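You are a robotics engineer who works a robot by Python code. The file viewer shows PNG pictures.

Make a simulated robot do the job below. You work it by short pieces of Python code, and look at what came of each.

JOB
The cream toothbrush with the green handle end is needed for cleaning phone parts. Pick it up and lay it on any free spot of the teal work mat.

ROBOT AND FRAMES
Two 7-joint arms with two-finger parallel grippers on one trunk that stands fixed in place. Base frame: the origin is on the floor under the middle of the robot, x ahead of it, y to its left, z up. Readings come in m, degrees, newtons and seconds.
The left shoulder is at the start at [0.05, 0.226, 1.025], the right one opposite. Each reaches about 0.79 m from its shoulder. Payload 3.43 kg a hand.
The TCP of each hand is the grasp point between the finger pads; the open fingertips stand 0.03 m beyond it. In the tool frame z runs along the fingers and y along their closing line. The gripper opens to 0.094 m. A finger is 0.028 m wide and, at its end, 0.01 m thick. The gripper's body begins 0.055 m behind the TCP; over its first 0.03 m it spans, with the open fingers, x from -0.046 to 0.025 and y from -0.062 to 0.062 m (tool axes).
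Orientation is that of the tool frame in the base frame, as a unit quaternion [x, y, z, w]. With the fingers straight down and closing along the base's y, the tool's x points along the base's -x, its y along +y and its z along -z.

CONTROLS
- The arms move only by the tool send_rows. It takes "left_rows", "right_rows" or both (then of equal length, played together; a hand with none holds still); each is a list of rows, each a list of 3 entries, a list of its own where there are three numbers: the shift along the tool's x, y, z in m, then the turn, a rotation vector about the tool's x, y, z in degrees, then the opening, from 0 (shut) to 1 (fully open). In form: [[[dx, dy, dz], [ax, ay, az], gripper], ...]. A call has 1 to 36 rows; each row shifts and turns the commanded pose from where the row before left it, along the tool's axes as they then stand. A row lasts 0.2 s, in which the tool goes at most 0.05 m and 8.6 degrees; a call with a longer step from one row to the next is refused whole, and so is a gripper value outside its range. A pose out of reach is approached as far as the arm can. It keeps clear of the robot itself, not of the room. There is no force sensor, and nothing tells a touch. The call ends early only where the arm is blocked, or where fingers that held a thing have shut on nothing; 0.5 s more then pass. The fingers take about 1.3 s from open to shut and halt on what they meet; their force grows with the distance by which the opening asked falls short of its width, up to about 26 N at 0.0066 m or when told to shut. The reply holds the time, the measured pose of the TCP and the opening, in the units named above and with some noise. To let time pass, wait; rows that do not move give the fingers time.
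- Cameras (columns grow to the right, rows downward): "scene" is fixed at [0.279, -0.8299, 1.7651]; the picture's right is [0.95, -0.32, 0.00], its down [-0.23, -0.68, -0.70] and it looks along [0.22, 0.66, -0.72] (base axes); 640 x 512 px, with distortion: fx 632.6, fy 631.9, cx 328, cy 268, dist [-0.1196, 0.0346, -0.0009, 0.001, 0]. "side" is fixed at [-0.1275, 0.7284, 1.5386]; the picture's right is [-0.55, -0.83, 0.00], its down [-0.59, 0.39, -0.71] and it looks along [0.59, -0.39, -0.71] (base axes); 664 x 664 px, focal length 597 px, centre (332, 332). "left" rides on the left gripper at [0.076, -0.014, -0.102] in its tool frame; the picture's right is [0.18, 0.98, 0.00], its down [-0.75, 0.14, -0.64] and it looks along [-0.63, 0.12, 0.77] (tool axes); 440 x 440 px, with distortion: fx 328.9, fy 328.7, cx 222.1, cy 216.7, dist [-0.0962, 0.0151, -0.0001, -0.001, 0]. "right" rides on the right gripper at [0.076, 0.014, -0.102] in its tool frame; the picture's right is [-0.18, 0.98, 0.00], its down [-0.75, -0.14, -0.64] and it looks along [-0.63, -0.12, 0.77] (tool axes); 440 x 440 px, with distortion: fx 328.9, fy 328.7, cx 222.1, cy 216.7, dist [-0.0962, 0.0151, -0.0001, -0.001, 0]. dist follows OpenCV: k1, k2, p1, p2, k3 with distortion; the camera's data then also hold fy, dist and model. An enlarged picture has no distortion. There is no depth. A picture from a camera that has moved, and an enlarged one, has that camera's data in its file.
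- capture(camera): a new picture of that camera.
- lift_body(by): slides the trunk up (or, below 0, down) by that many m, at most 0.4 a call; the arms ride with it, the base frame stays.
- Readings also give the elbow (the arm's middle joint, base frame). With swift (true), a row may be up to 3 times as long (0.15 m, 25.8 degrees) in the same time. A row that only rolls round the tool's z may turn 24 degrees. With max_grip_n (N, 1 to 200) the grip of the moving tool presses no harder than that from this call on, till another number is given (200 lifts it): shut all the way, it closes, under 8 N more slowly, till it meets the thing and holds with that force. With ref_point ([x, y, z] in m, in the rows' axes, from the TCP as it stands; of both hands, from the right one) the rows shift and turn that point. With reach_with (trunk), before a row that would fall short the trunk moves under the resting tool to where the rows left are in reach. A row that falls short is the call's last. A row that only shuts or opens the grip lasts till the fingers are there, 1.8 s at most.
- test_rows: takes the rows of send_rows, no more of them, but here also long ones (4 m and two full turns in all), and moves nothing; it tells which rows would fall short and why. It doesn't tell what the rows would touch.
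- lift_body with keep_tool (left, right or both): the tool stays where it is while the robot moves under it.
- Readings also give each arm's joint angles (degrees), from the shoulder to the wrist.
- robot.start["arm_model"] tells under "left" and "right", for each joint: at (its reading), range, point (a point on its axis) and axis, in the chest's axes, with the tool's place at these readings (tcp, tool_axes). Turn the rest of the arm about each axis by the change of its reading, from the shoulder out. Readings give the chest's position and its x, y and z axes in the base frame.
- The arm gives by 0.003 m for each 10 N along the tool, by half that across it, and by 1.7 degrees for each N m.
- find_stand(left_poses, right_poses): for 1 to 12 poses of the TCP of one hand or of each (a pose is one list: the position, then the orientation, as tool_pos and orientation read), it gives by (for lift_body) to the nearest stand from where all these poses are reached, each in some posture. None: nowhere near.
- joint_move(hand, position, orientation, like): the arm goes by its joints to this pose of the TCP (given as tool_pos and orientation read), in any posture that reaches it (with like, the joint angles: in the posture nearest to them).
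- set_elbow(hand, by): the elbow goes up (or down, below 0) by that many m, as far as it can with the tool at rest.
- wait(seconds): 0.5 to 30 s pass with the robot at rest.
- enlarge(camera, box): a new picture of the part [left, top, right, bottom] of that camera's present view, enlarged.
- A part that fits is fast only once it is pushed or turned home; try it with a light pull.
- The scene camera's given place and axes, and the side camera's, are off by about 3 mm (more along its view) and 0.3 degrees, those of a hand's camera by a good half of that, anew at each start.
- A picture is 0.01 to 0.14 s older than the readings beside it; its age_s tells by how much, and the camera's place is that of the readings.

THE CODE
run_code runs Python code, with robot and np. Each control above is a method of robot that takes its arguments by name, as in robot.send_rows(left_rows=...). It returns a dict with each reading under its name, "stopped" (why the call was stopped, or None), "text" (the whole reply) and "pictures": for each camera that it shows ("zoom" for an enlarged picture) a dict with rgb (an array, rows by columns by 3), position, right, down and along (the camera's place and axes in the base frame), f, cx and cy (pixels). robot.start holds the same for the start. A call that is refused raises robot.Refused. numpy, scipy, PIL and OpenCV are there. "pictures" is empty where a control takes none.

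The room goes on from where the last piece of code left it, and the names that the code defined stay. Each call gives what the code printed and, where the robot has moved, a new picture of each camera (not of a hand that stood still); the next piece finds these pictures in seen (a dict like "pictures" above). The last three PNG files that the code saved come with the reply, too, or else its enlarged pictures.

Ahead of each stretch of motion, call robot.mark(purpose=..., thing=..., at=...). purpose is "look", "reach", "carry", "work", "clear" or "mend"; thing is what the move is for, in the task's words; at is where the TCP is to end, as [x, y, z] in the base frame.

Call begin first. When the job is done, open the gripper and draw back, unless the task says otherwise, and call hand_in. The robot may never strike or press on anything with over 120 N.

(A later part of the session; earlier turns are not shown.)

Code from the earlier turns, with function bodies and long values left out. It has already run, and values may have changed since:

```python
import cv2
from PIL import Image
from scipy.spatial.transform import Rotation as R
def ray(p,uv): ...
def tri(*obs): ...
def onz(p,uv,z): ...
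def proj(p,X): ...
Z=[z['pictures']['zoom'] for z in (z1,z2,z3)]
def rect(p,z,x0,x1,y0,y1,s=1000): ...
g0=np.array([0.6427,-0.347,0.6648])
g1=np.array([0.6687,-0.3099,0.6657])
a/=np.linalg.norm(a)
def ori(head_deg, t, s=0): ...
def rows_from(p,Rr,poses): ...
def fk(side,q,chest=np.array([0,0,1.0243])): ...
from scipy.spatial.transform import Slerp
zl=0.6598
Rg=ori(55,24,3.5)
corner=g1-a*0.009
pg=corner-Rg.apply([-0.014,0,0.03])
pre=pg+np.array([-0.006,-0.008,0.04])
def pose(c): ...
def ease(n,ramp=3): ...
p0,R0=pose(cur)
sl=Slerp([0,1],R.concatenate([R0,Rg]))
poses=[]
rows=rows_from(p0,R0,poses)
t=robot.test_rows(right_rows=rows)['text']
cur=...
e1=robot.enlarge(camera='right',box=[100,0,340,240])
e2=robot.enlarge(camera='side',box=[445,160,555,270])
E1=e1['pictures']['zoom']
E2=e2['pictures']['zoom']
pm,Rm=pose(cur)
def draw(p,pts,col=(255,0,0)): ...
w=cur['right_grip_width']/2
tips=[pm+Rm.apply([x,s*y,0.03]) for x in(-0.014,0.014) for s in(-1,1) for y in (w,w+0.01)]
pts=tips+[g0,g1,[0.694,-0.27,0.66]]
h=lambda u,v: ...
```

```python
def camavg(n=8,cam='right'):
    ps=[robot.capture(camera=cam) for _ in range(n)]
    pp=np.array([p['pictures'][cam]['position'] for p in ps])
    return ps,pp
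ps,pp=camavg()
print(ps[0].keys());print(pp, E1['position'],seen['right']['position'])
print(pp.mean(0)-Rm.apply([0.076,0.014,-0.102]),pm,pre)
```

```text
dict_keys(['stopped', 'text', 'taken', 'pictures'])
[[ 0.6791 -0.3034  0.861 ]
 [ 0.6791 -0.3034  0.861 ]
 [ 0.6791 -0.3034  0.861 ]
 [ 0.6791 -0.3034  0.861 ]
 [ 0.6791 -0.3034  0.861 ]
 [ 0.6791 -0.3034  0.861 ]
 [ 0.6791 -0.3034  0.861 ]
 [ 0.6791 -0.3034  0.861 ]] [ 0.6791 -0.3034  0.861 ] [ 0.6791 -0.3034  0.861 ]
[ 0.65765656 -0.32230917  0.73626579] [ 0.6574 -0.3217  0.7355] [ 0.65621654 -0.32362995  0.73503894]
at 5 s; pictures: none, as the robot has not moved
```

```python
pc=np.array([0.6575,-0.3221,0.7358])
g1=np.array([0.6683,-0.3112,0.6645]);a=np.array([0.581,0.814,0])
corner=g1-a*0.009; corner[2]=0.6608
pg=corner-Rg.apply([-0.014,0,0.03]);print(pg)
poses=[(pc+(pg-pc)*u,Rg,g) for u,g in ((0.25,0.29),(0.55,0.25),(0.8,0.25),(0.95,0.25),(1,0.25))]
rows=rows_from(pc,Rg,poses)+[[[0,0,0],[0,0,0],0.0]]
t=robot.test_rows(right_rows=rows)['text'];print(t)
if 'every row' in t:
    robot.mark(purpose='reach',thing='cream toothbrush with the green handle end',at=[float(v) for v in pg])
    cur=robot.send_rows(right_rows=rows);print(cur['text'])
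    e1=robot.enlarge(camera='right',box=[100,0,340,240]);e2=robot.enlarge(camera='side',box=[445,160,555,270])
    G1=e1['pictures']['zoom'];G2=e2['pictures']['zoom'];grasp=cur
```

```text
[ 0.6617527  -0.31688566  0.69383894]
every row is in reach
clock: 7.2
left_tool_pos: [0.4856, 0.24, 0.8825]
left_orientation: [0.0, 1.0, 0.0, 0.0]
left_grip_width: 0.094
left_joint angles: [81.2, 42.3, -58.7, 91.3, 83.5, -115.3, 45.8]
left_elbow: [0.2838, 0.4148, 0.9503]
right_tool_pos: [0.6593, -0.3186, 0.6936]
right_orientation: [0.864, 0.457, 0.198, -0.072]
right_grip_width: 0.0
right_joint angles: [73.4, 28.6, -67.9, 30.0, -89.9, 68.6, -60.9]
right_elbow: [0.3156, -0.3575, 0.9044]
right joints allow a turn about the tool's z of: [230.0, -110.0]
trunk travel left (down, up): [-0.002, 0.265]
chest position: [-0.0004, 0.0001, 0.975]
chest axes: [[1.0, 0.0, 0.0001], [0.0, 1.0, 0.0], [-0.0001, 0.0, 1.0]]
at 7 s; pictures: scene, right, side, 095_zoom.png, 096_zoom.png
```

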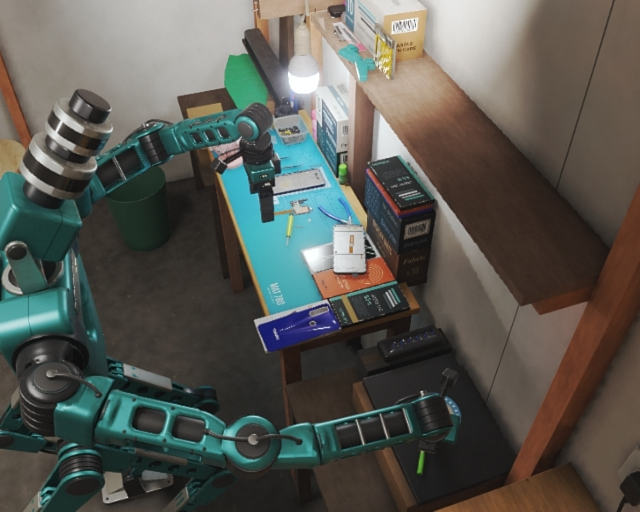

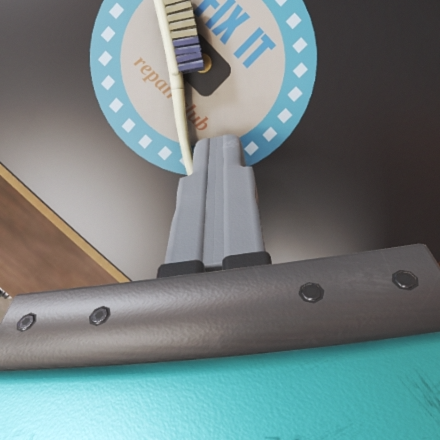

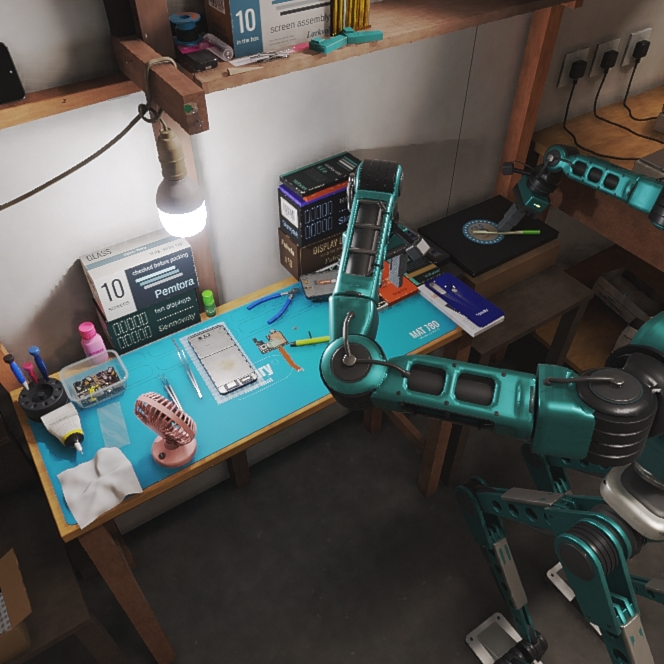

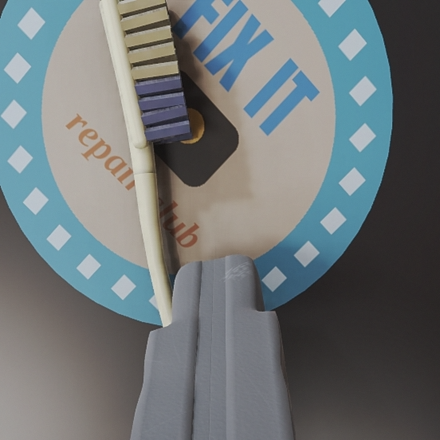

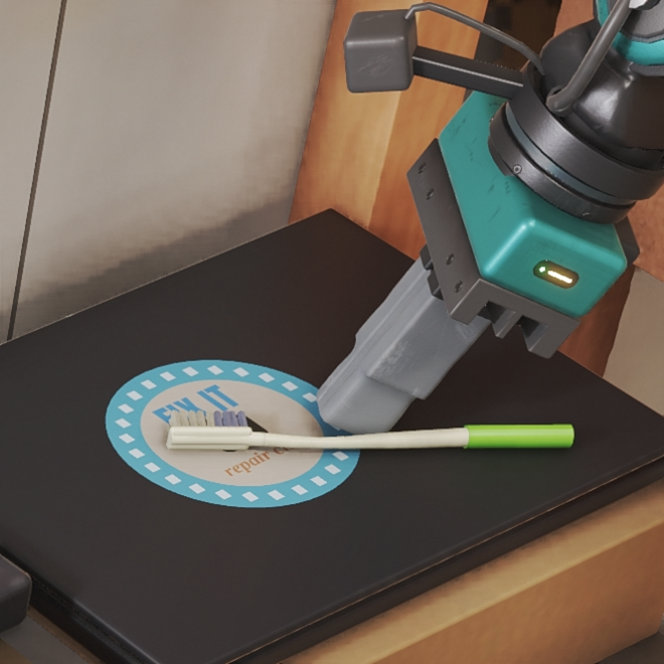

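```python
e3=robot.enlarge(camera='scene',box=[390,410,470,490]);G3=e3['pictures']['zoom']
# laptop height from the two hand-camera views of the sticker
def patch(p,z,c=(0.694,-0.27),r=0.06,s=4000):
    xs=np.arange(c[0]+r,c[0]-r,-1/s);ys=np.arange(c[1]+r,c[1]-r,-1/s)
    X,Y=np.meshgrid(xs,ys,indexing='ij')
    uv=proj(p,np.stack([X.ravel(),Y.ravel(),np.full(X.size,z)],1)).reshape(X.shape+(2,)).astype(np.float32)
    return cv2.remap(p['rgb'],uv[...,0],uv[...,1],cv2.INTER_CUBIC)
from scipy.optimize import least_squares
def ringfit(p,z):
    im=patch(p,z).astype(float);b=im[...,2]-im[...,0]
    pts=[]
    from scipy.ndimage import map_coordinates
    for th in np.radians(np.arange(0,360,2)):
        rr=np.arange(140,180,0.25);v=map_coordinates(b,[240+rr*np.sin(th),240+rr*np.cos(th)],order=1)
        lo,hi=v[:12].mean(),v[-12:].mean()
        if lo<-5 and hi>45:
            i=np.argmax(v>(lo+hi)/2);pts.append((rr[i]*np.sin(th),rr[i]*np.cos(th)))
    pts=np.array(pts)
    f=least_squares(lambda q:np.hypot(pts[:,0]-q[0],pts[:,1]-q[1])-q[2],[0,0,160],loss='cauchy',f_scale=0.5)
    return len(pts),(f.x/4).round(2)
for z in (0.656,0.659,0.662):
    print(z)
    for n,p in dict(E1=E1,G1=G1,Z2=Z[2],side=G2,scene=Z[0]).items():
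        try: print('  ',n,ringfit(p,z))
        except Exception as ex: print('  ',n,'x')
print(G1['position']-E1['position'])
pm,Rm=pose(cur)
pt=pc+(G1['position']-E1['position']);print(pt,pm)
tips=[pt+Rm.apply([x,y,0.03]) for x in(-0.014,0.014) for y in (-0.01,0,0.01)]
sh=[[t[0],t[1],0.6592] for t in tips]
im=draw(G2,tips+sh)[300:520,150:600]
Image.fromarray(cv2.resize(im,None,fx=2.4,fy=2.4,interpolation=cv2.INTER_CUBIC)).save('a.png')
Image.fromarray(G3['rgb']).save('b.png')
Image.fromarray(draw(G1,tips)).save('c.png')
```

```text
0.656
   E1 (73, array([-2.900e-01, -1.000e-02,  3.848e+01]))
   G1 (64, array([-0.08,  0.88, 38.66]))
   Z2 (46, array([-5.82,  0.85, 38.21]))
   side (63, array([-3.19,  4.18, 37.81]))
   scene (79, array([-0.74, -0.97, 37.74]))
0.659
   E1 (69, array([-0.08,  0.47, 37.93]))
   G1 (58, array([ 0.12,  1.4 , 37.95]))
   Z2 (66, array([-2.93, -0.19, 37.85]))
   side (81, array([-0.4 ,  0.79, 37.64]))
   scene (77, array([ 0.39,  0.53, 37.63]))
0.662
   E1 (66, array([ 0.14,  0.95, 37.37]))
   G1 (49, array([ 0.34,  1.94, 37.24]))
   Z2 (89, array([-0.  , -1.14, 37.58]))
   side (67, array([ 2.36, -2.47, 37.57]))
   scene (61, array([ 1.5 ,  2.01, 37.54]))
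[ 0.0035  0.0031 -0.0415]
[ 0.661  -0.319   0.6943] [ 0.6593 -0.3186  0.6936]
at 7 s; pictures: a.png, b.png, c.png
```

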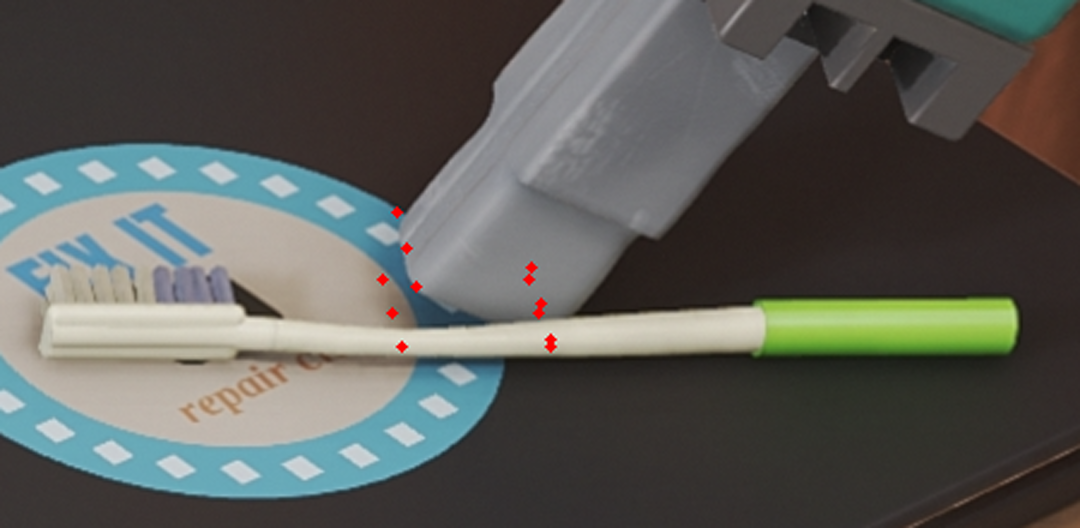

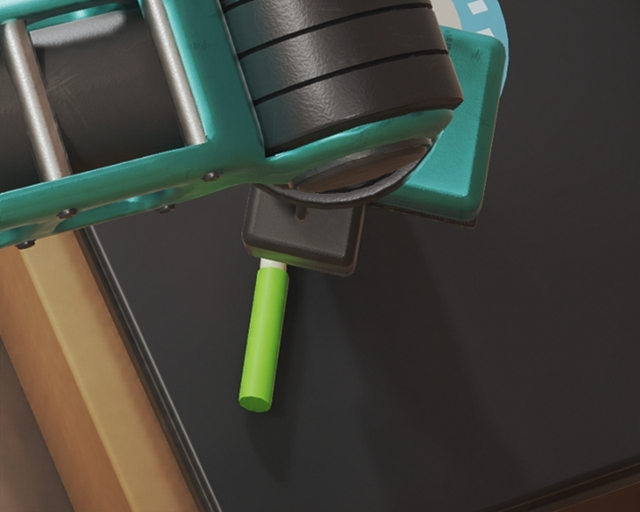

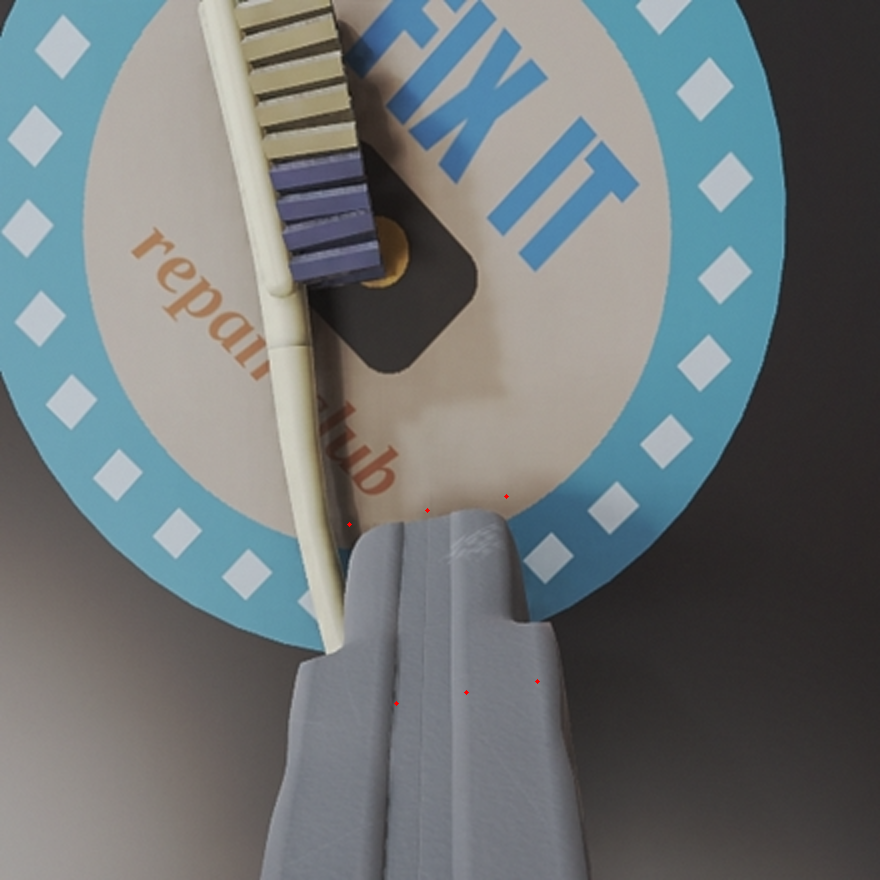

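```python
n0=tri((G3,(255,403)),(G2,(573,435)));n1=tri((G3,(273,272)),(G2,(466,436)));print(n0,n1)
print('neck',tri((G1,h(290,346)),(G2,(265,439))))
n0=n0[0];n1=n1[0];a=n1-n0;a[2]=0;a/=np.linalg.norm(a);hd=np.degrees(np.arctan2(a[1],a[0]));print(hd)
for uv in ((430,438),(400,439),(360,441),(320,443)): print(onz(G2,uv,0.6645))
pc=np.array([0.6605,-0.3187,0.694])
for d in (-0.015,-0.005,0.016):
  for t in (0,3,6,9):
    for s in (0,2,4):
        Rn=ori(hd,t,s);c=n1+a*d;c[2]=0.660;pos=c-Rn.apply([0,0,0.03])
        w=pos-Rn.apply([0,0,0.19])
        r=robot.test_rows(right_rows=rows_from(pc,Rg,[(pos,Rn,0.3)]))
        print(d,t,s,round(np.linalg.norm(w-[0.05,-0.226,0.975]),4),r['text'][:60])
```

```text
(array([ 0.6104, -0.3801,  0.6646]), [0.0005, 0.0005]) (array([ 0.6338, -0.3428,  0.6646]), [0.0001, 0.0001])
neck (array([ 0.6779, -0.2724,  0.6644]), [0.0001, 0.0001])
57.898066460438315
[ 0.6409 -0.3294  0.6645]
[ 0.6472 -0.3186  0.6645]
[ 0.6553 -0.3039  0.6645]
[ 0.6634 -0.2892  0.6645]
-0.015 0 0 0.5978 every row is in reach
-0.015 0 2 0.5907 every row is in reach
-0.015 0 4 0.5836 every row is in reach
-0.015 3 0 0.5942 every row is in reach
-0.015 3 2 0.587 every row is in reach
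-0.015 3 4 0.5799 every row is in reach
-0.015 6 0 0.5909 every row is in reach
-0.015 6 2 0.5837 every row is in reach
-0.015 6 4 0.5766 every row is in reach
-0.015 9 0 0.5879 every row is in reach
-0.015 9 2 0.5807 every row is in reach
-0.015 9 4 0.5736 every row is in reach
-0.005 0 0 0.6012 every row is in reach
-0.005 0 2 0.5941 every row is in reach
-0.005 0 4 0.5871 every row is in reach
-0.005 3 0 0.5974 every row is in reach
-0.005 3 2 0.5902 every row is in reach
-0.005 3 4 0.5832 every row is in reach
-0.005 6 0 0.5939 every row is in reach
-0.005 6 2 0.5867 every row is in reach
-0.005 6 4 0.5797 every row is in reach
-0.005 9 0 0.5907 every row is in reach
-0.005 9 2 0.5836 every row is in reach
-0.005 9 4 0.5765 every row is in reach
0.016 0 0 0.6087 right hand would fall short: row 1 (row 1: joint 4 at its en
0.016 0 2 0.6017 every row is in reach
0.016 0 4 0.5948 every row is in reach
0.016 3 0 0.6045 right hand would fall short: row 1 (row 1: joint 4 at its en
0.016 3 2 0.5975 every row is in reach
0.016 3 4 0.5905 every row is in reach
0.016 6 0 0.6007 every row is in reach
0.016 6 2 0.5936 every row is in reach
0.016 6 4 0.5866 every row is in reach
0.016 9 0 0.5971 every row is in reach
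0.016 9 2 0.5901 every row is in reach
0.016 9 4 0.5831 every row is in reach
at 7 s; pictures: scene, side
```

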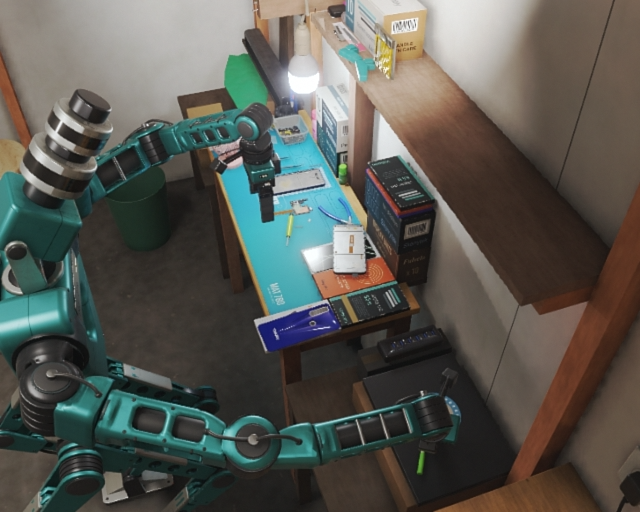

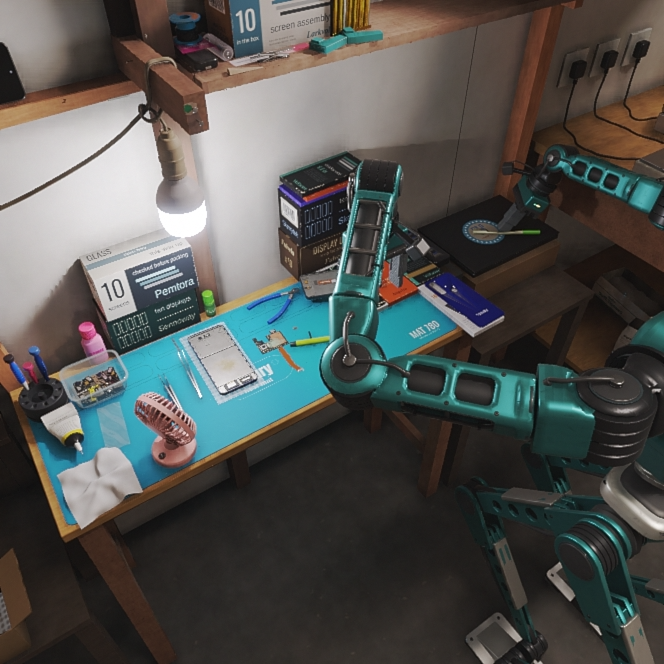

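```python
Rn=ori(hd,2,1.5);c=n1-a*0.012;c[2]=0.6604
tip=np.array([0,0,0.03])
c0=pc+Rg.apply(tip)
sl=Slerp([0,1],R.concatenate([Rg,Rn]))
poses=[]
for u,z,g in ((0,0.675,0),(0.06,0.686,0),(0.28,0.691,0.15),(0.55,0.690,0.3),(0.8,0.686,0.3),(0.96,0.679,0.3),(1,0.671,0.3),(1,0.664,0.3),(1,c[2],0.3)):
    q=c0+(c-c0)*u;q[2]=z;Ru=sl(u);poses.append((q-Ru.apply(tip),Ru,g))
rows=rows_from(pc,Rg,poses);pg2=poses[-1][0];print(pg2)
t=robot.test_rows(right_rows=rows)['text'];print(t)
if 'every row' in t:
    robot.mark(purpose='mend',thing='cream toothbrush with the green handle end',at=[float(v) for v in pg2])
    cur=robot.send_rows(right_rows=rows);print(cur['text'])
    H1=robot.enlarge(camera='right',box=[100,0,340,240])['pictures']['zoom'];H2=robot.enlarge(camera='side',box=[465,170,575,280])['pictures']['zoom']
    H3=robot.enlarge(camera='scene',box=[380,400,480,500])['pictures']['zoom']
    pm,Rm=pose(cur);pt=H1['position']-Rm.apply([0.0756,0.0142,-0.1025]);print(pt,pm)
    w=cur['right_grip_width']/2
    tips=[pt+Rm.apply([x,s*y,0.03]) for x in(-0.014,0.014) for s in(-1,1) for y in (w,w+0.01)]
    for n,p in zip('abc',(H1,H2,H3)): Image.fromarray(draw(p,tips+[n0,n1])).save(n+'.png')
```

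```text
[ 0.62620165 -0.35343507  0.69037145]
every row is in reach
clock: 9.3
left_tool_pos: [0.4855, 0.24, 0.8827]
left_orientation: [0.0, 1.0, 0.0, 0.0]
left_grip_width: 0.094
left_joint angles: [81.2, 42.3, -58.8, 91.3, 83.5, -115.3, 45.8]
left_elbow: [0.2838, 0.4148, 0.9503]
right_tool_pos: [0.6272, -0.353, 0.6906]
right_orientation: [0.875, 0.483, 0.024, 0.002]
right_grip_width: 0.0276
right_joint angles: [78.0, 25.2, -78.5, 25.8, -99.5, 80.6, -57.8]
right_elbow: [0.3282, -0.3373, 0.9207]
right joints allow a turn about the tool's z of: [230.0, -110.0]
trunk travel left (down, up): [-0.002, 0.265]
chest position: [-0.0006, 0.0002, 0.9753]
chest axes: [[1.0, 0.0001, 0.0004], [-0.0001, 1.0, -0.0002], [-0.0004, 0.0002, 1.0]]
[ 0.62857634 -0.35165076  0.69130918] [ 0.6272 -0.353   0.6906]
at 9 s; pictures: scene, right, side, a.png, b.png, c.png
```

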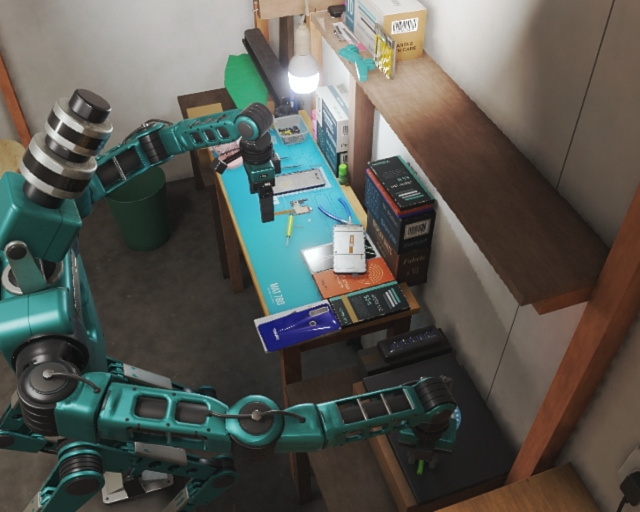

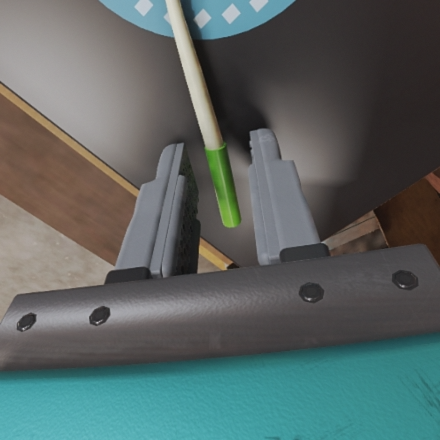

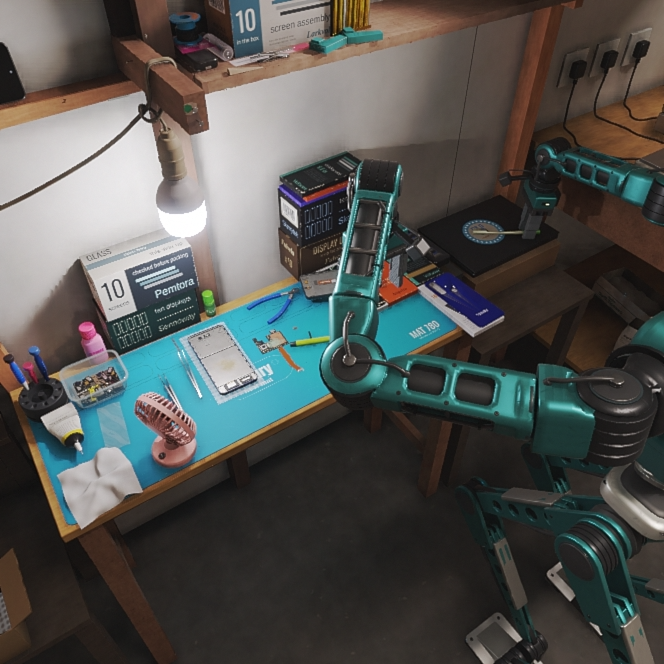

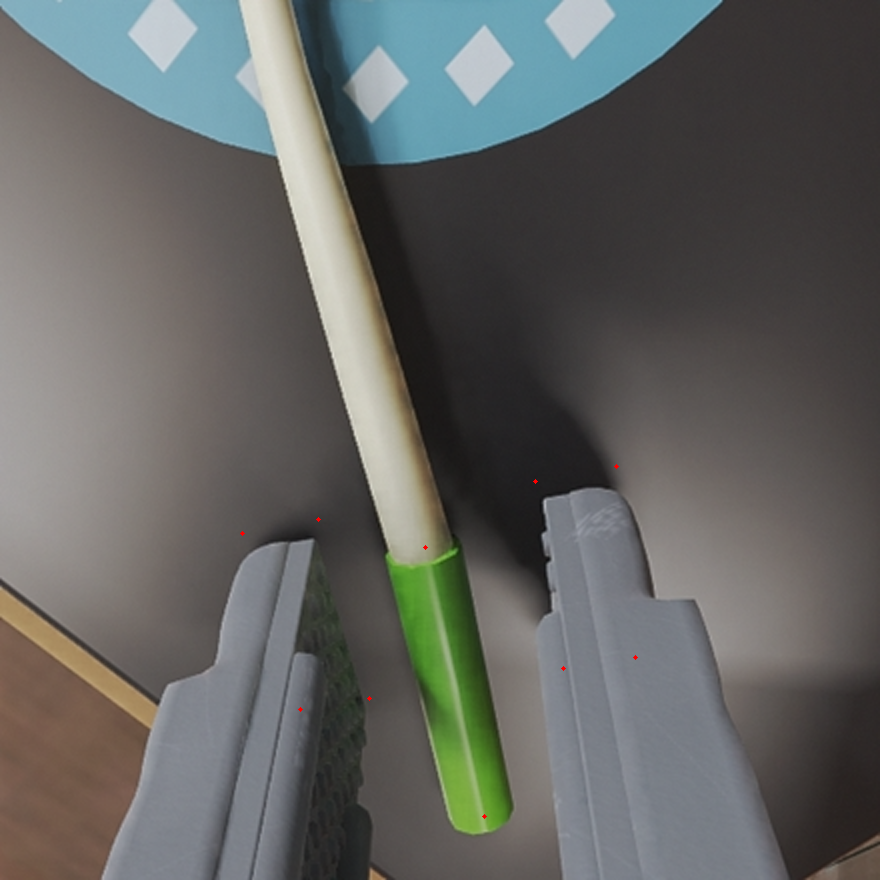

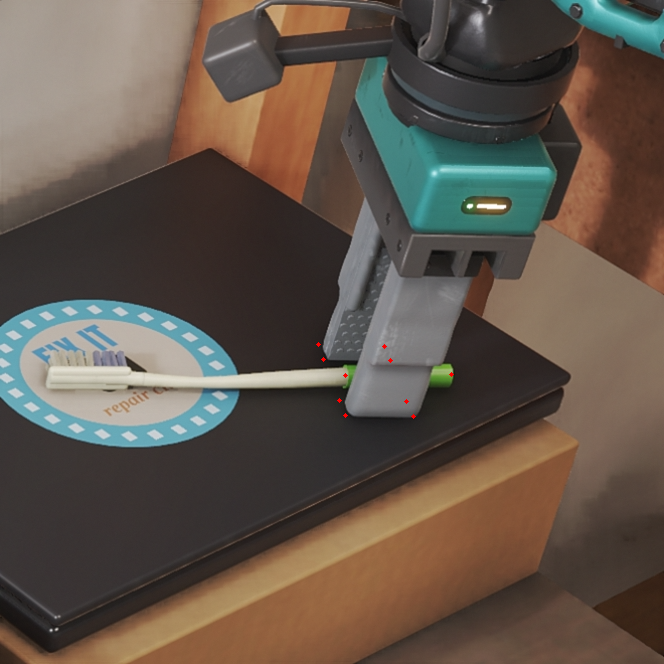

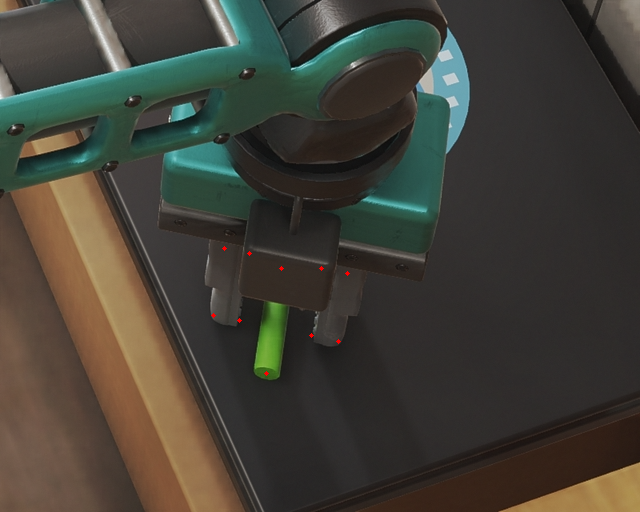

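```python
robot.mark(purpose='mend',thing='cream toothbrush with the green handle end',at=[0.627,-0.353,0.690])
cur=robot.send_rows(right_rows=[[[0,0,0.0011],[0,0,0],0.24],[[0,0,0],[0,0,0],0.0]],max_grip_n=6);print(cur['text'])
grasp=cur
K0=robot.enlarge(camera='right',box=[100,0,340,240])['pictures']['zoom']
pm,Rm=pose(cur);pgr=(K0['position']-Rm.apply([0.0756,0.0142,-0.1025])+pm)/2;print(pgr,pm)
if 0.006<cur['right_grip_width']<0.0115:
    dl=np.array([-0.008,0.006,0.045])
    robot.mark(purpose='carry',thing='cream toothbrush with the green handle end',at=[0.50,0.115,0.732])
    poses=[(pgr+dl*np.array([u*u,u*u,u]),Rn,0) for u in (0.1,0.35,0.7,1)]
    cur=robot.send_rows(right_rows=rows_from(pgr,Rn,poses));print(cur['text']);pc=poses[-1][0]
K1=robot.enlarge(camera='right',box=[100,0,340,240])['pictures']['zoom'];K2=robot.enlarge(camera='side',box=[465,160,575,270])['pictures']['zoom']
```

```text
clock: 11.4
left_tool_pos: [0.4846, 0.2411, 0.8833]
left_orientation: [0.0, 1.0, 0.0, 0.0]
left_grip_width: 0.094
left_joint angles: [81.2, 42.3, -58.8, 91.3, 83.5, -115.3, 45.8]
left_elbow: [0.2838, 0.4148, 0.9503]
right_tool_pos: [0.6267, -0.3512, 0.6909]
right_orientation: [0.876, 0.483, 0.02, 0.001]
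right_grip_width: 0.0082
right_joint angles: [78.0, 24.8, -78.5, 25.3, -99.4, 80.9, -57.8]
right_elbow: [0.3277, -0.3346, 0.9225]
right joints allow a turn about the tool's z of: [230.0, -110.0]
trunk travel left (down, up): [-0.002, 0.265]
chest position: [0.0004, -0.0002, 0.9751]
chest axes: [[1.0, 0.0, 0.001], [0.0, 1.0, -0.0006], [-0.001, 0.0006, 1.0]]
[ 0.62653997 -0.3512142   0.69110498] [ 0.6267 -0.3512  0.6909]
clock: 12.6
left_tool_pos: [0.4847, 0.2406, 0.883]
left_orientation: [0.0, 1.0, 0.0, 0.0]
left_grip_width: 0.094
left_joint angles: [81.2, 42.3, -58.7, 91.3, 83.5, -115.3, 45.8]
left_elbow: [0.2838, 0.4148, 0.9503]
right_tool_pos: [0.6187, -0.3465, 0.7333]
right_orientation: [0.876, 0.482, 0.023, 0.003]
right_grip_width: 0.0077
right_joint angles: [80.9, 31.2, -78.5, 38.7, -99.5, 85.5, -50.8]
right_elbow: [0.3169, -0.3658, 0.9372]
right joints allow a turn about the tool's z of: [220.0, -120.0]
trunk travel left (down, up): [-0.002, 0.265]
chest position: [-0.0002, 0.0004, 0.9751]
chest axes: [[1.0, 0.0, 0.0], [0.0, 1.0, -0.0001], [0.0, 0.0001, 1.0]]
at 13 s; pictures: scene, right, side, 143_zoom.png, 145_zoom.png, 146_zoom.png
```

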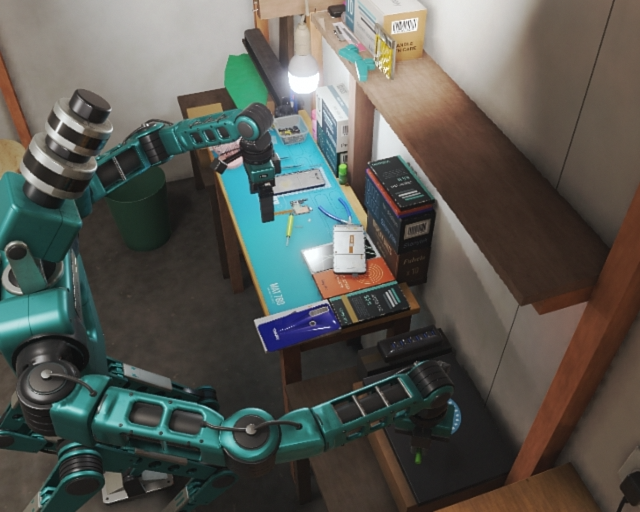

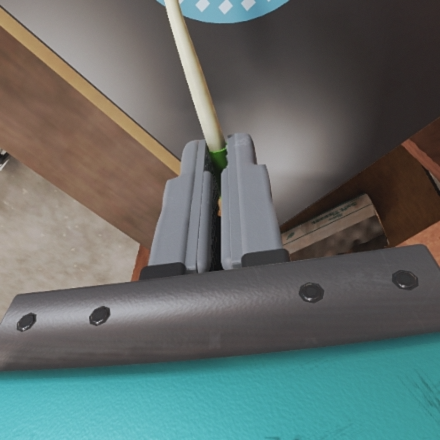

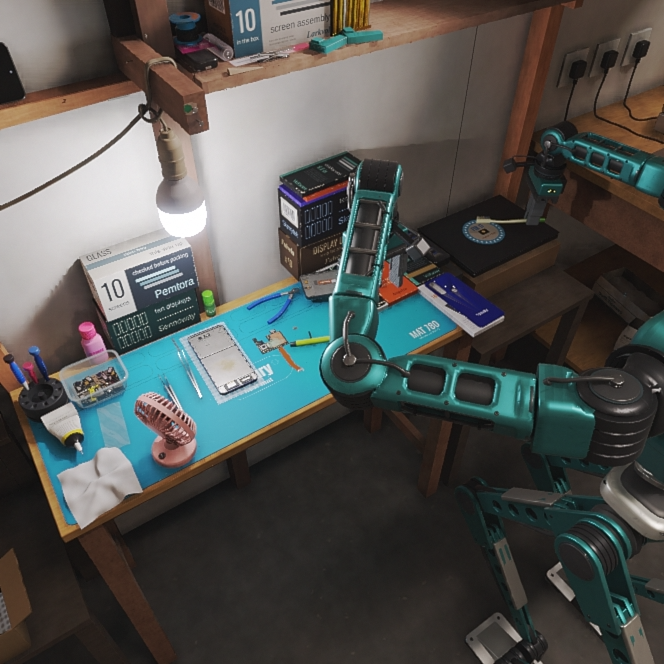

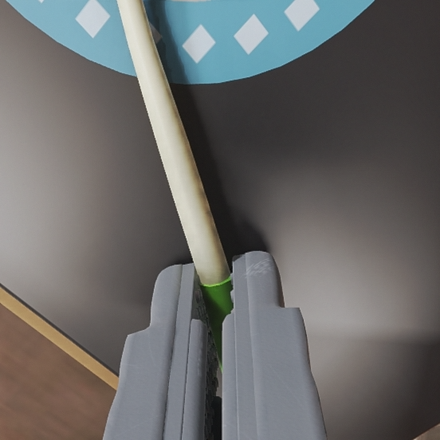

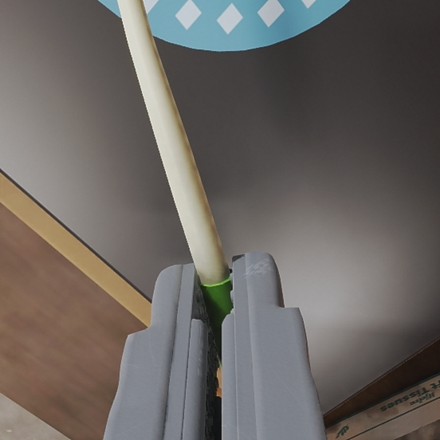

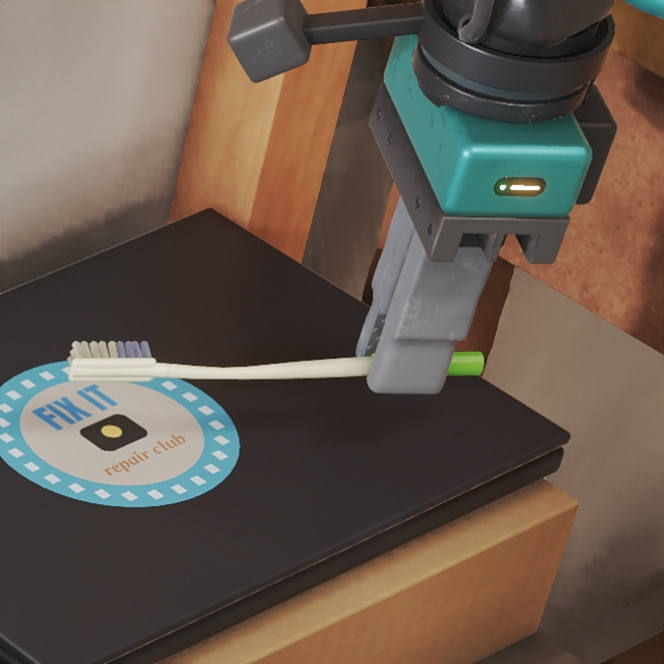

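```python
M1=robot.enlarge(camera='scene',box=[235,250,360,360])['pictures']['zoom']
M2=robot.enlarge(camera='side',box=[390,250,510,370])['pictures']['zoom']
M3=robot.enlarge(camera='left',box=[0,0,160,160])['pictures']['zoom']
for z in (0.697,0.700,0.703,0.706):
    ims=[patch(p,z,c=(0.477,0.108),r=0.04,s=3000)[60:180,:,0].astype(np.float32) for p in (M1,M2,M3)]
    ims=[cv2.GaussianBlur(i,(0,0),2) for i in ims]
    out=[]
    for j in (1,2):
        m=cv2.matchTemplate(ims[j],ims[0][25:-25,25:-25],cv2.TM_CCOEFF_NORMED);_,v,_,l=cv2.minMaxLoc(m);out.append((round(v,2),((np.array(l)-25)/3).round(1)))
    print(z,out)
for n,p in zip('abc',(M1,M2,M3)): Image.fromarray(p['rgb']).save(n+'.png')
```

```text
0.697 [(0.99, array([ 6.7, -4. ])), (0.98, array([4. , 0.7]))]
0.7 [(0.99, array([ 2. , -2.3])), (1.0, array([0., 1.]))]
0.703 [(1.0, array([-3. , -0.7])), (0.99, array([-4.,  1.]))]
0.706 [(0.99, array([-8.,  1.])), (0.98, array([-7.7,  1.3]))]
at 13 s; pictures: a.png, b.png, c.png
```

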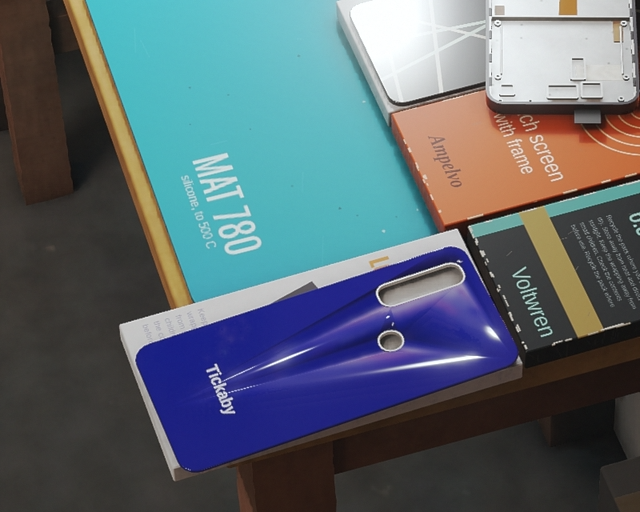

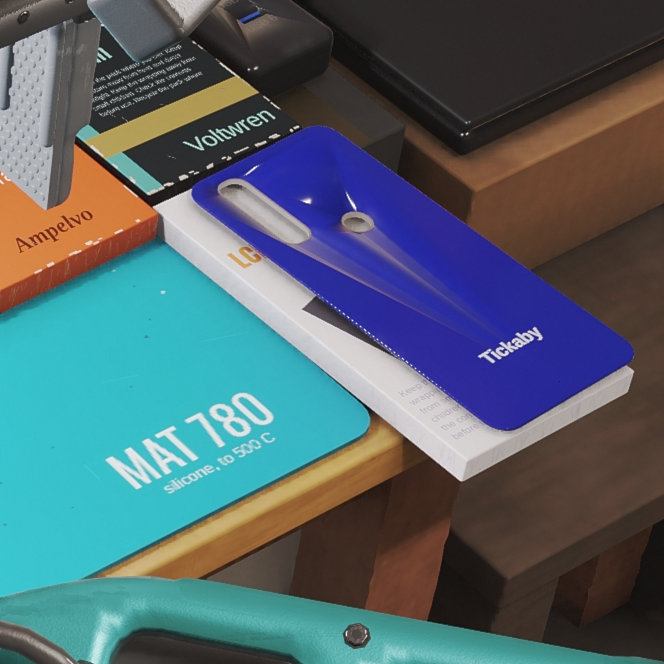

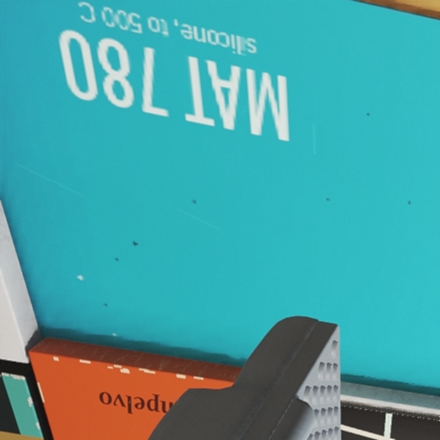

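```python
pm,Rm=pose(cur);pk=K1['position']-Rm.apply([0.0756,0.0142,-0.1025]);print(pm,pk)
pc=(pm+pk)/2
pl=np.array([0.494,0.108,0.7332]);Rl=ori(90,2,1.5)
sl=Slerp([0,1],R.concatenate([Rn,Rl]))
us=list(np.clip(ease(17,4),0,1))+[1,1,1]
zs=[0.748,0.765,0.779,0.789,0.795,0.798,0.799,0.799,0.799,0.798,0.796,0.793,0.789,0.783,0.775,0.765,0.754,0.743,0.736,pl[2]]
poses=[]
for u,z in zip(us,zs):
    q=pc+(pl-pc)*u;q[0]=pc[0]+(pl[0]-pc[0])*(1-(1-u)**1.6);q[2]=z
    poses.append((q,sl(1-(1-u)**1.3),0))
rows=rows_from(pc,Rn,poses)
lp=np.array(cur['left_tool_pos']);LR=R.from_quat(cur['left_orientation'])
lu=list(ease(12,4))+[1]*8
lrows=rows_from(lp,LR,[(lp+np.array([0,0.085,0.0])*u,LR,1) for u in lu])
print(max(np.linalg.norm(r[0]) for r in rows))
t=robot.test_rows(right_rows=rows,left_rows=lrows)['text'];print(t)
if 'every row' in t:
    robot.mark(purpose='carry',thing='cream toothbrush with the green handle end',at=[float(v) for v in pl])
    cur=robot.send_rows(right_rows=rows,left_rows=lrows);print(cur['text'])
    L1=robot.enlarge(camera='right',box=[100,0,340,240])['pictures']['zoom'];L2=robot.enlarge(camera='side',box=[350,270,470,380])['pictures']['zoom']
    L3=robot.enlarge(camera='left',box=[0,0,200,200])['pictures']['zoom']
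    pm,Rm=pose(cur);print(L1['position']-Rm.apply([0.0756,0.0142,-0.1025]))
```

```text
[ 0.6187 -0.3465  0.7333] [ 0.62003814 -0.34749993  0.73329381]
0.036877990167141377
every row is in reach
clock: 17.1
left_tool_pos: [0.484, 0.3256, 0.8826]
left_orientation: [0.0, 1.0, 0.0, 0.0]
left_grip_width: 0.094
left_joint angles: [91.4, 55.0, -73.9, 88.3, 90.3, -107.2, 33.4]
left_elbow: [0.2393, 0.465, 0.9866]
right_tool_pos: [0.4933, 0.1082, 0.7332]
right_orientation: [0.707, 0.707, 0.023, -0.002]
right_grip_width: 0.0077
right_joint angles: [80.9, -9.6, -85.8, 54.9, -101.2, 86.8, -25.8]
right_elbow: [0.3443, -0.1541, 0.9283]
left joints allow a turn about the tool's z of: [200.0, -130.0]
right joints allow a turn about the tool's z of: [200.0, -140.0]
trunk travel left (down, up): [-0.002, 0.265]
chest position: [0.0004, -0.0003, 0.9759]
chest axes: [[1.0, 0.0, 0.0], [0.0, 1.0, 0.0], [0.0, 0.0, 1.0]]
[0.49378887 0.10967723 0.73351584]
at 17 s; pictures: scene, right, left, side, 153_zoom.png, 154_zoom.png, 155_zoom.png
```

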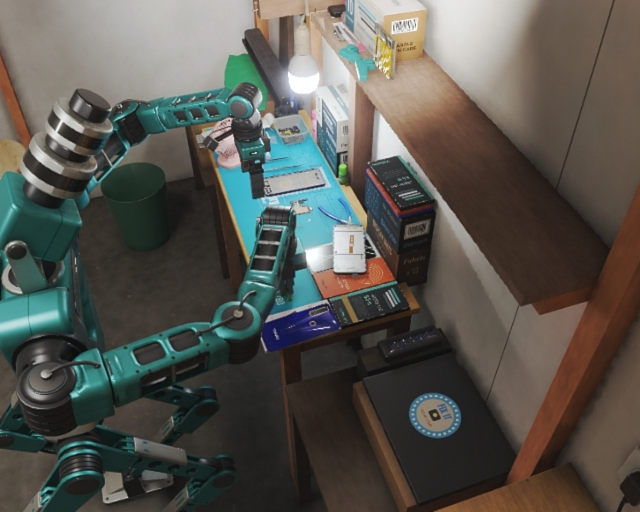

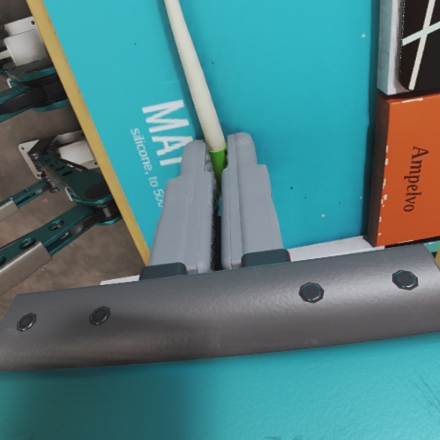

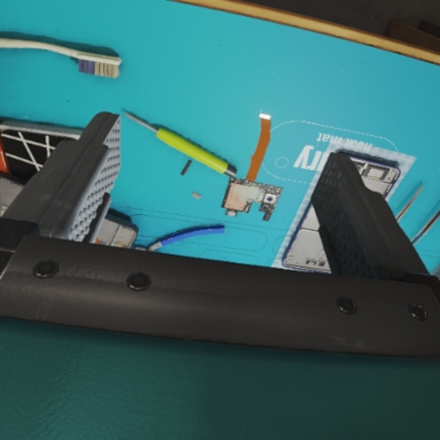

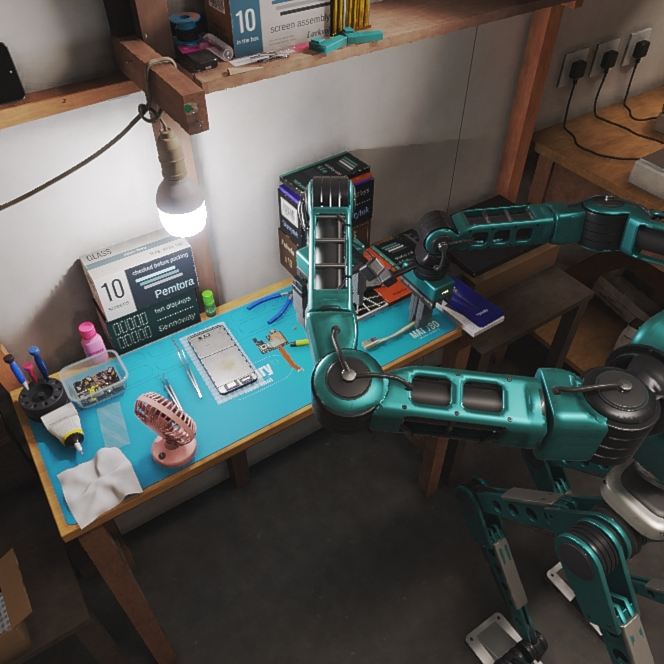

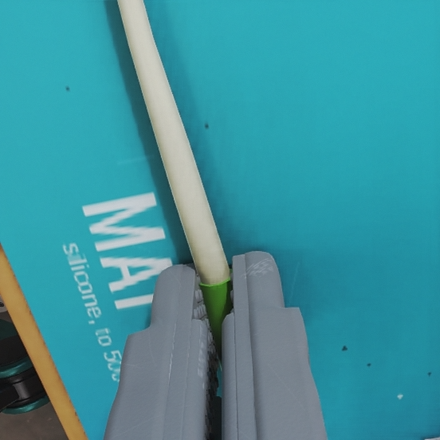

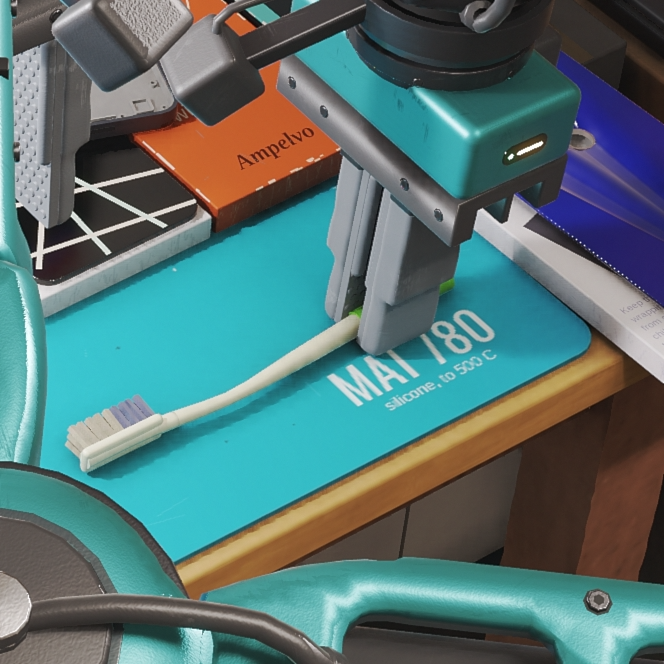

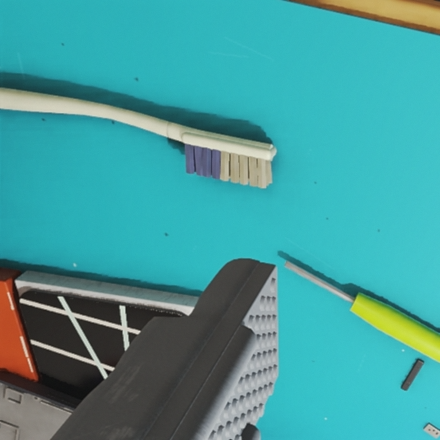

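```python
nk=tri((L2,(172,418)),(L3,(168,130)));gc=tri((L2,(353,324)),(L1,(214,279)));print(nk,gc)
if nk[0][2]<0.711 and gc[0][2]<0.711:
    dl=np.array([-0.02,-0.05,0.11])
    robot.mark(purpose='clear',thing='cream toothbrush with the green handle end',at=[float(v) for v in pl+dl])
    poses=[(pl,Rl,0.35)]+[(pl+dl*np.array([u**2.5,u**2.5,u]),Rl,g) for u,g in ((0.08,0.35),(0.26,0.45),(0.48,0.6),(0.7,0.75),(0.9,0.9),(1,1))]
    rows=rows_from(pl,Rl,poses);rows[0]=[[0,0,0],[0,0,0],0.35]
    t=robot.test_rows(right_rows=rows)['text'];print(t)
    if 'every row' in t:
        cur=robot.send_rows(right_rows=rows);print(cur['text'])
        F2=robot.enlarge(camera='side',box=[350,270,470,380])['pictures']['zoom']
        print(onz(F2,(75,460),0.706))
```

```text
(array([0.4907, 0.2051, 0.7118]), [0.0003, 0.0003]) (array([0.4942, 0.1208, 0.7097]), [0.0005, 0.0005])
at 17 s; pictures: none, as the robot has not moved
```

```python
print('M top',tri((L2,(327,377)),(L1,(154,192))),'M bottom',tri((L2,(355,409)),(L1,(82,206))))
for uv in ((135,79),(315,182),(166,234),(75,265),(379,230),(328,218)):
    X=onz(L3,uv,0.7012);print(uv,X,proj(L2,X).round(0),proj(L1,X).round(0))
Image.fromarray(cv2.resize(L2['rgb'][240:560,30:480],None,fx=2.5,fy=2.5,interpolation=cv2.INTER_CUBIC)).save('a.png')
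```

```text
M top (array([0.4838, 0.1411, 0.7022]), [0.0002, 0.0002]) M bottom (array([0.4662, 0.1417, 0.7015]), [0.0005, 0.0005])
(135, 79) [0.4779 0.1906 0.7012] [[226. 444.]] [[ 55. -66.]]
(315, 182) [0.5027 0.2577 0.7012] [[ 29. 478.]] [[  50. -882.]]
(166, 234) [0.5362 0.195  0.7012] [[118. 352.]] [[ 369. -179.]]
(75, 265) [0.558  0.1535 0.7012] [[174. 273.]] [[478.  66.]]
(379, 230) [0.5175 0.2852 0.7012] [[-61. 484.]] [[  100. -1684.]]
(328, 218) [0.5164 0.2635 0.7012] [[ -7. 461.]] [[  156. -1051.]]
at 17 s; pictures: a.png
```

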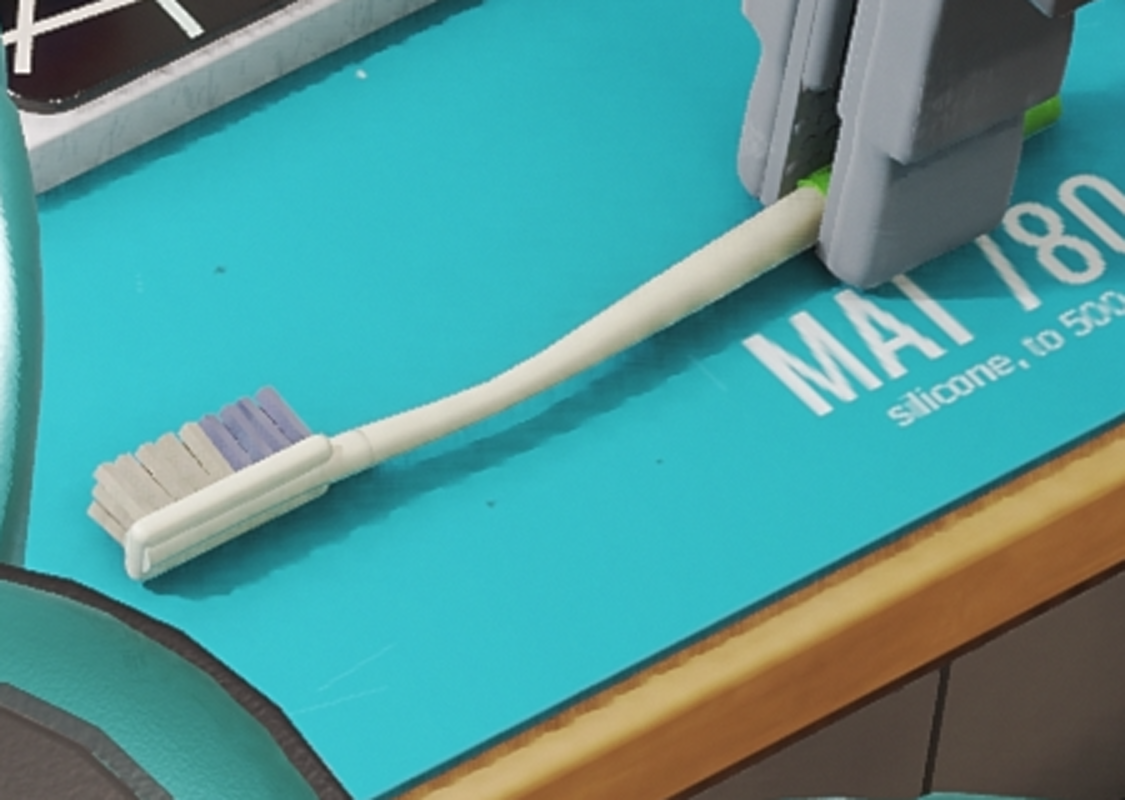

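```python
pl2=pl+np.array([0,0,-0.0025]);Rl2=ori(90,1.2,1.5)
robot.mark(purpose='carry',thing='cream toothbrush with the green handle end',at=[float(v) for v in pl2])
cur=robot.send_rows(right_rows=rows_from(pl,Rl,[(pl2,Rl2,0)]));print(cur['right_tool_pos'],cur['right_grip_width'],cur['stopped'])
dl=np.array([-0.02,-0.05,0.11])
poses=[(pl2,Rl2,0.35)]+[(pl2+dl*np.array([u**2.5,u**2.5,u]),Rl2,g) for u,g in ((0.08,0.35),(0.26,0.45),(0.48,0.6),(0.7,0.75),(0.9,0.9),(1,1))]
rows=rows_from(pl2,Rl2,poses);rows[0]=[[0,0,0],[0,0,0],0.35]
t=robot.test_rows(right_rows=rows)['text'];print(t)
if 'every row' in t and not cur['stopped']:
    robot.mark(purpose='clear',thing='cream toothbrush with the green handle end',at=[float(v) for v in pl2+dl])
    cur=robot.send_rows(right_rows=rows);print(cur['text'])
    F2=robot.enlarge(camera='side',box=[350,270,470,380])['pictures']['zoom']
```

```text
[0.4935, 0.1086, 0.7329] 0.0078 None
every row is in reach
clock: 19.9
left_tool_pos: [0.484, 0.3257, 0.8826]
left_orientation: [0.0, 1.0, 0.0, 0.0]
left_grip_width: 0.094
left_joint angles: [91.4, 55.0, -73.9, 88.3, 90.3, -107.2, 33.4]
left_elbow: [0.2393, 0.465, 0.9866]
right_tool_pos: [0.4728, 0.0587, 0.8427]
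right_orientation: [0.706, 0.708, 0.019, 0.002]
right_grip_width: 0.0938
right_joint angles: [90.2, 1.4, -79.4, 72.7, -94.2, 98.3, -19.1]
right_elbow: [0.3529, -0.2142, 0.983]
right joints allow a turn about the tool's z of: [190.0, -150.0]
trunk travel left (down, up): [-0.002, 0.265]
chest position: [0.0004, -0.0003, 0.9759]
chest axes: [[1.0, 0.0, -0.0001], [0.0, 1.0, -0.0001], [0.0001, 0.0001, 1.0]]
at 20 s; pictures: scene, right, side, 160_zoom.png
```

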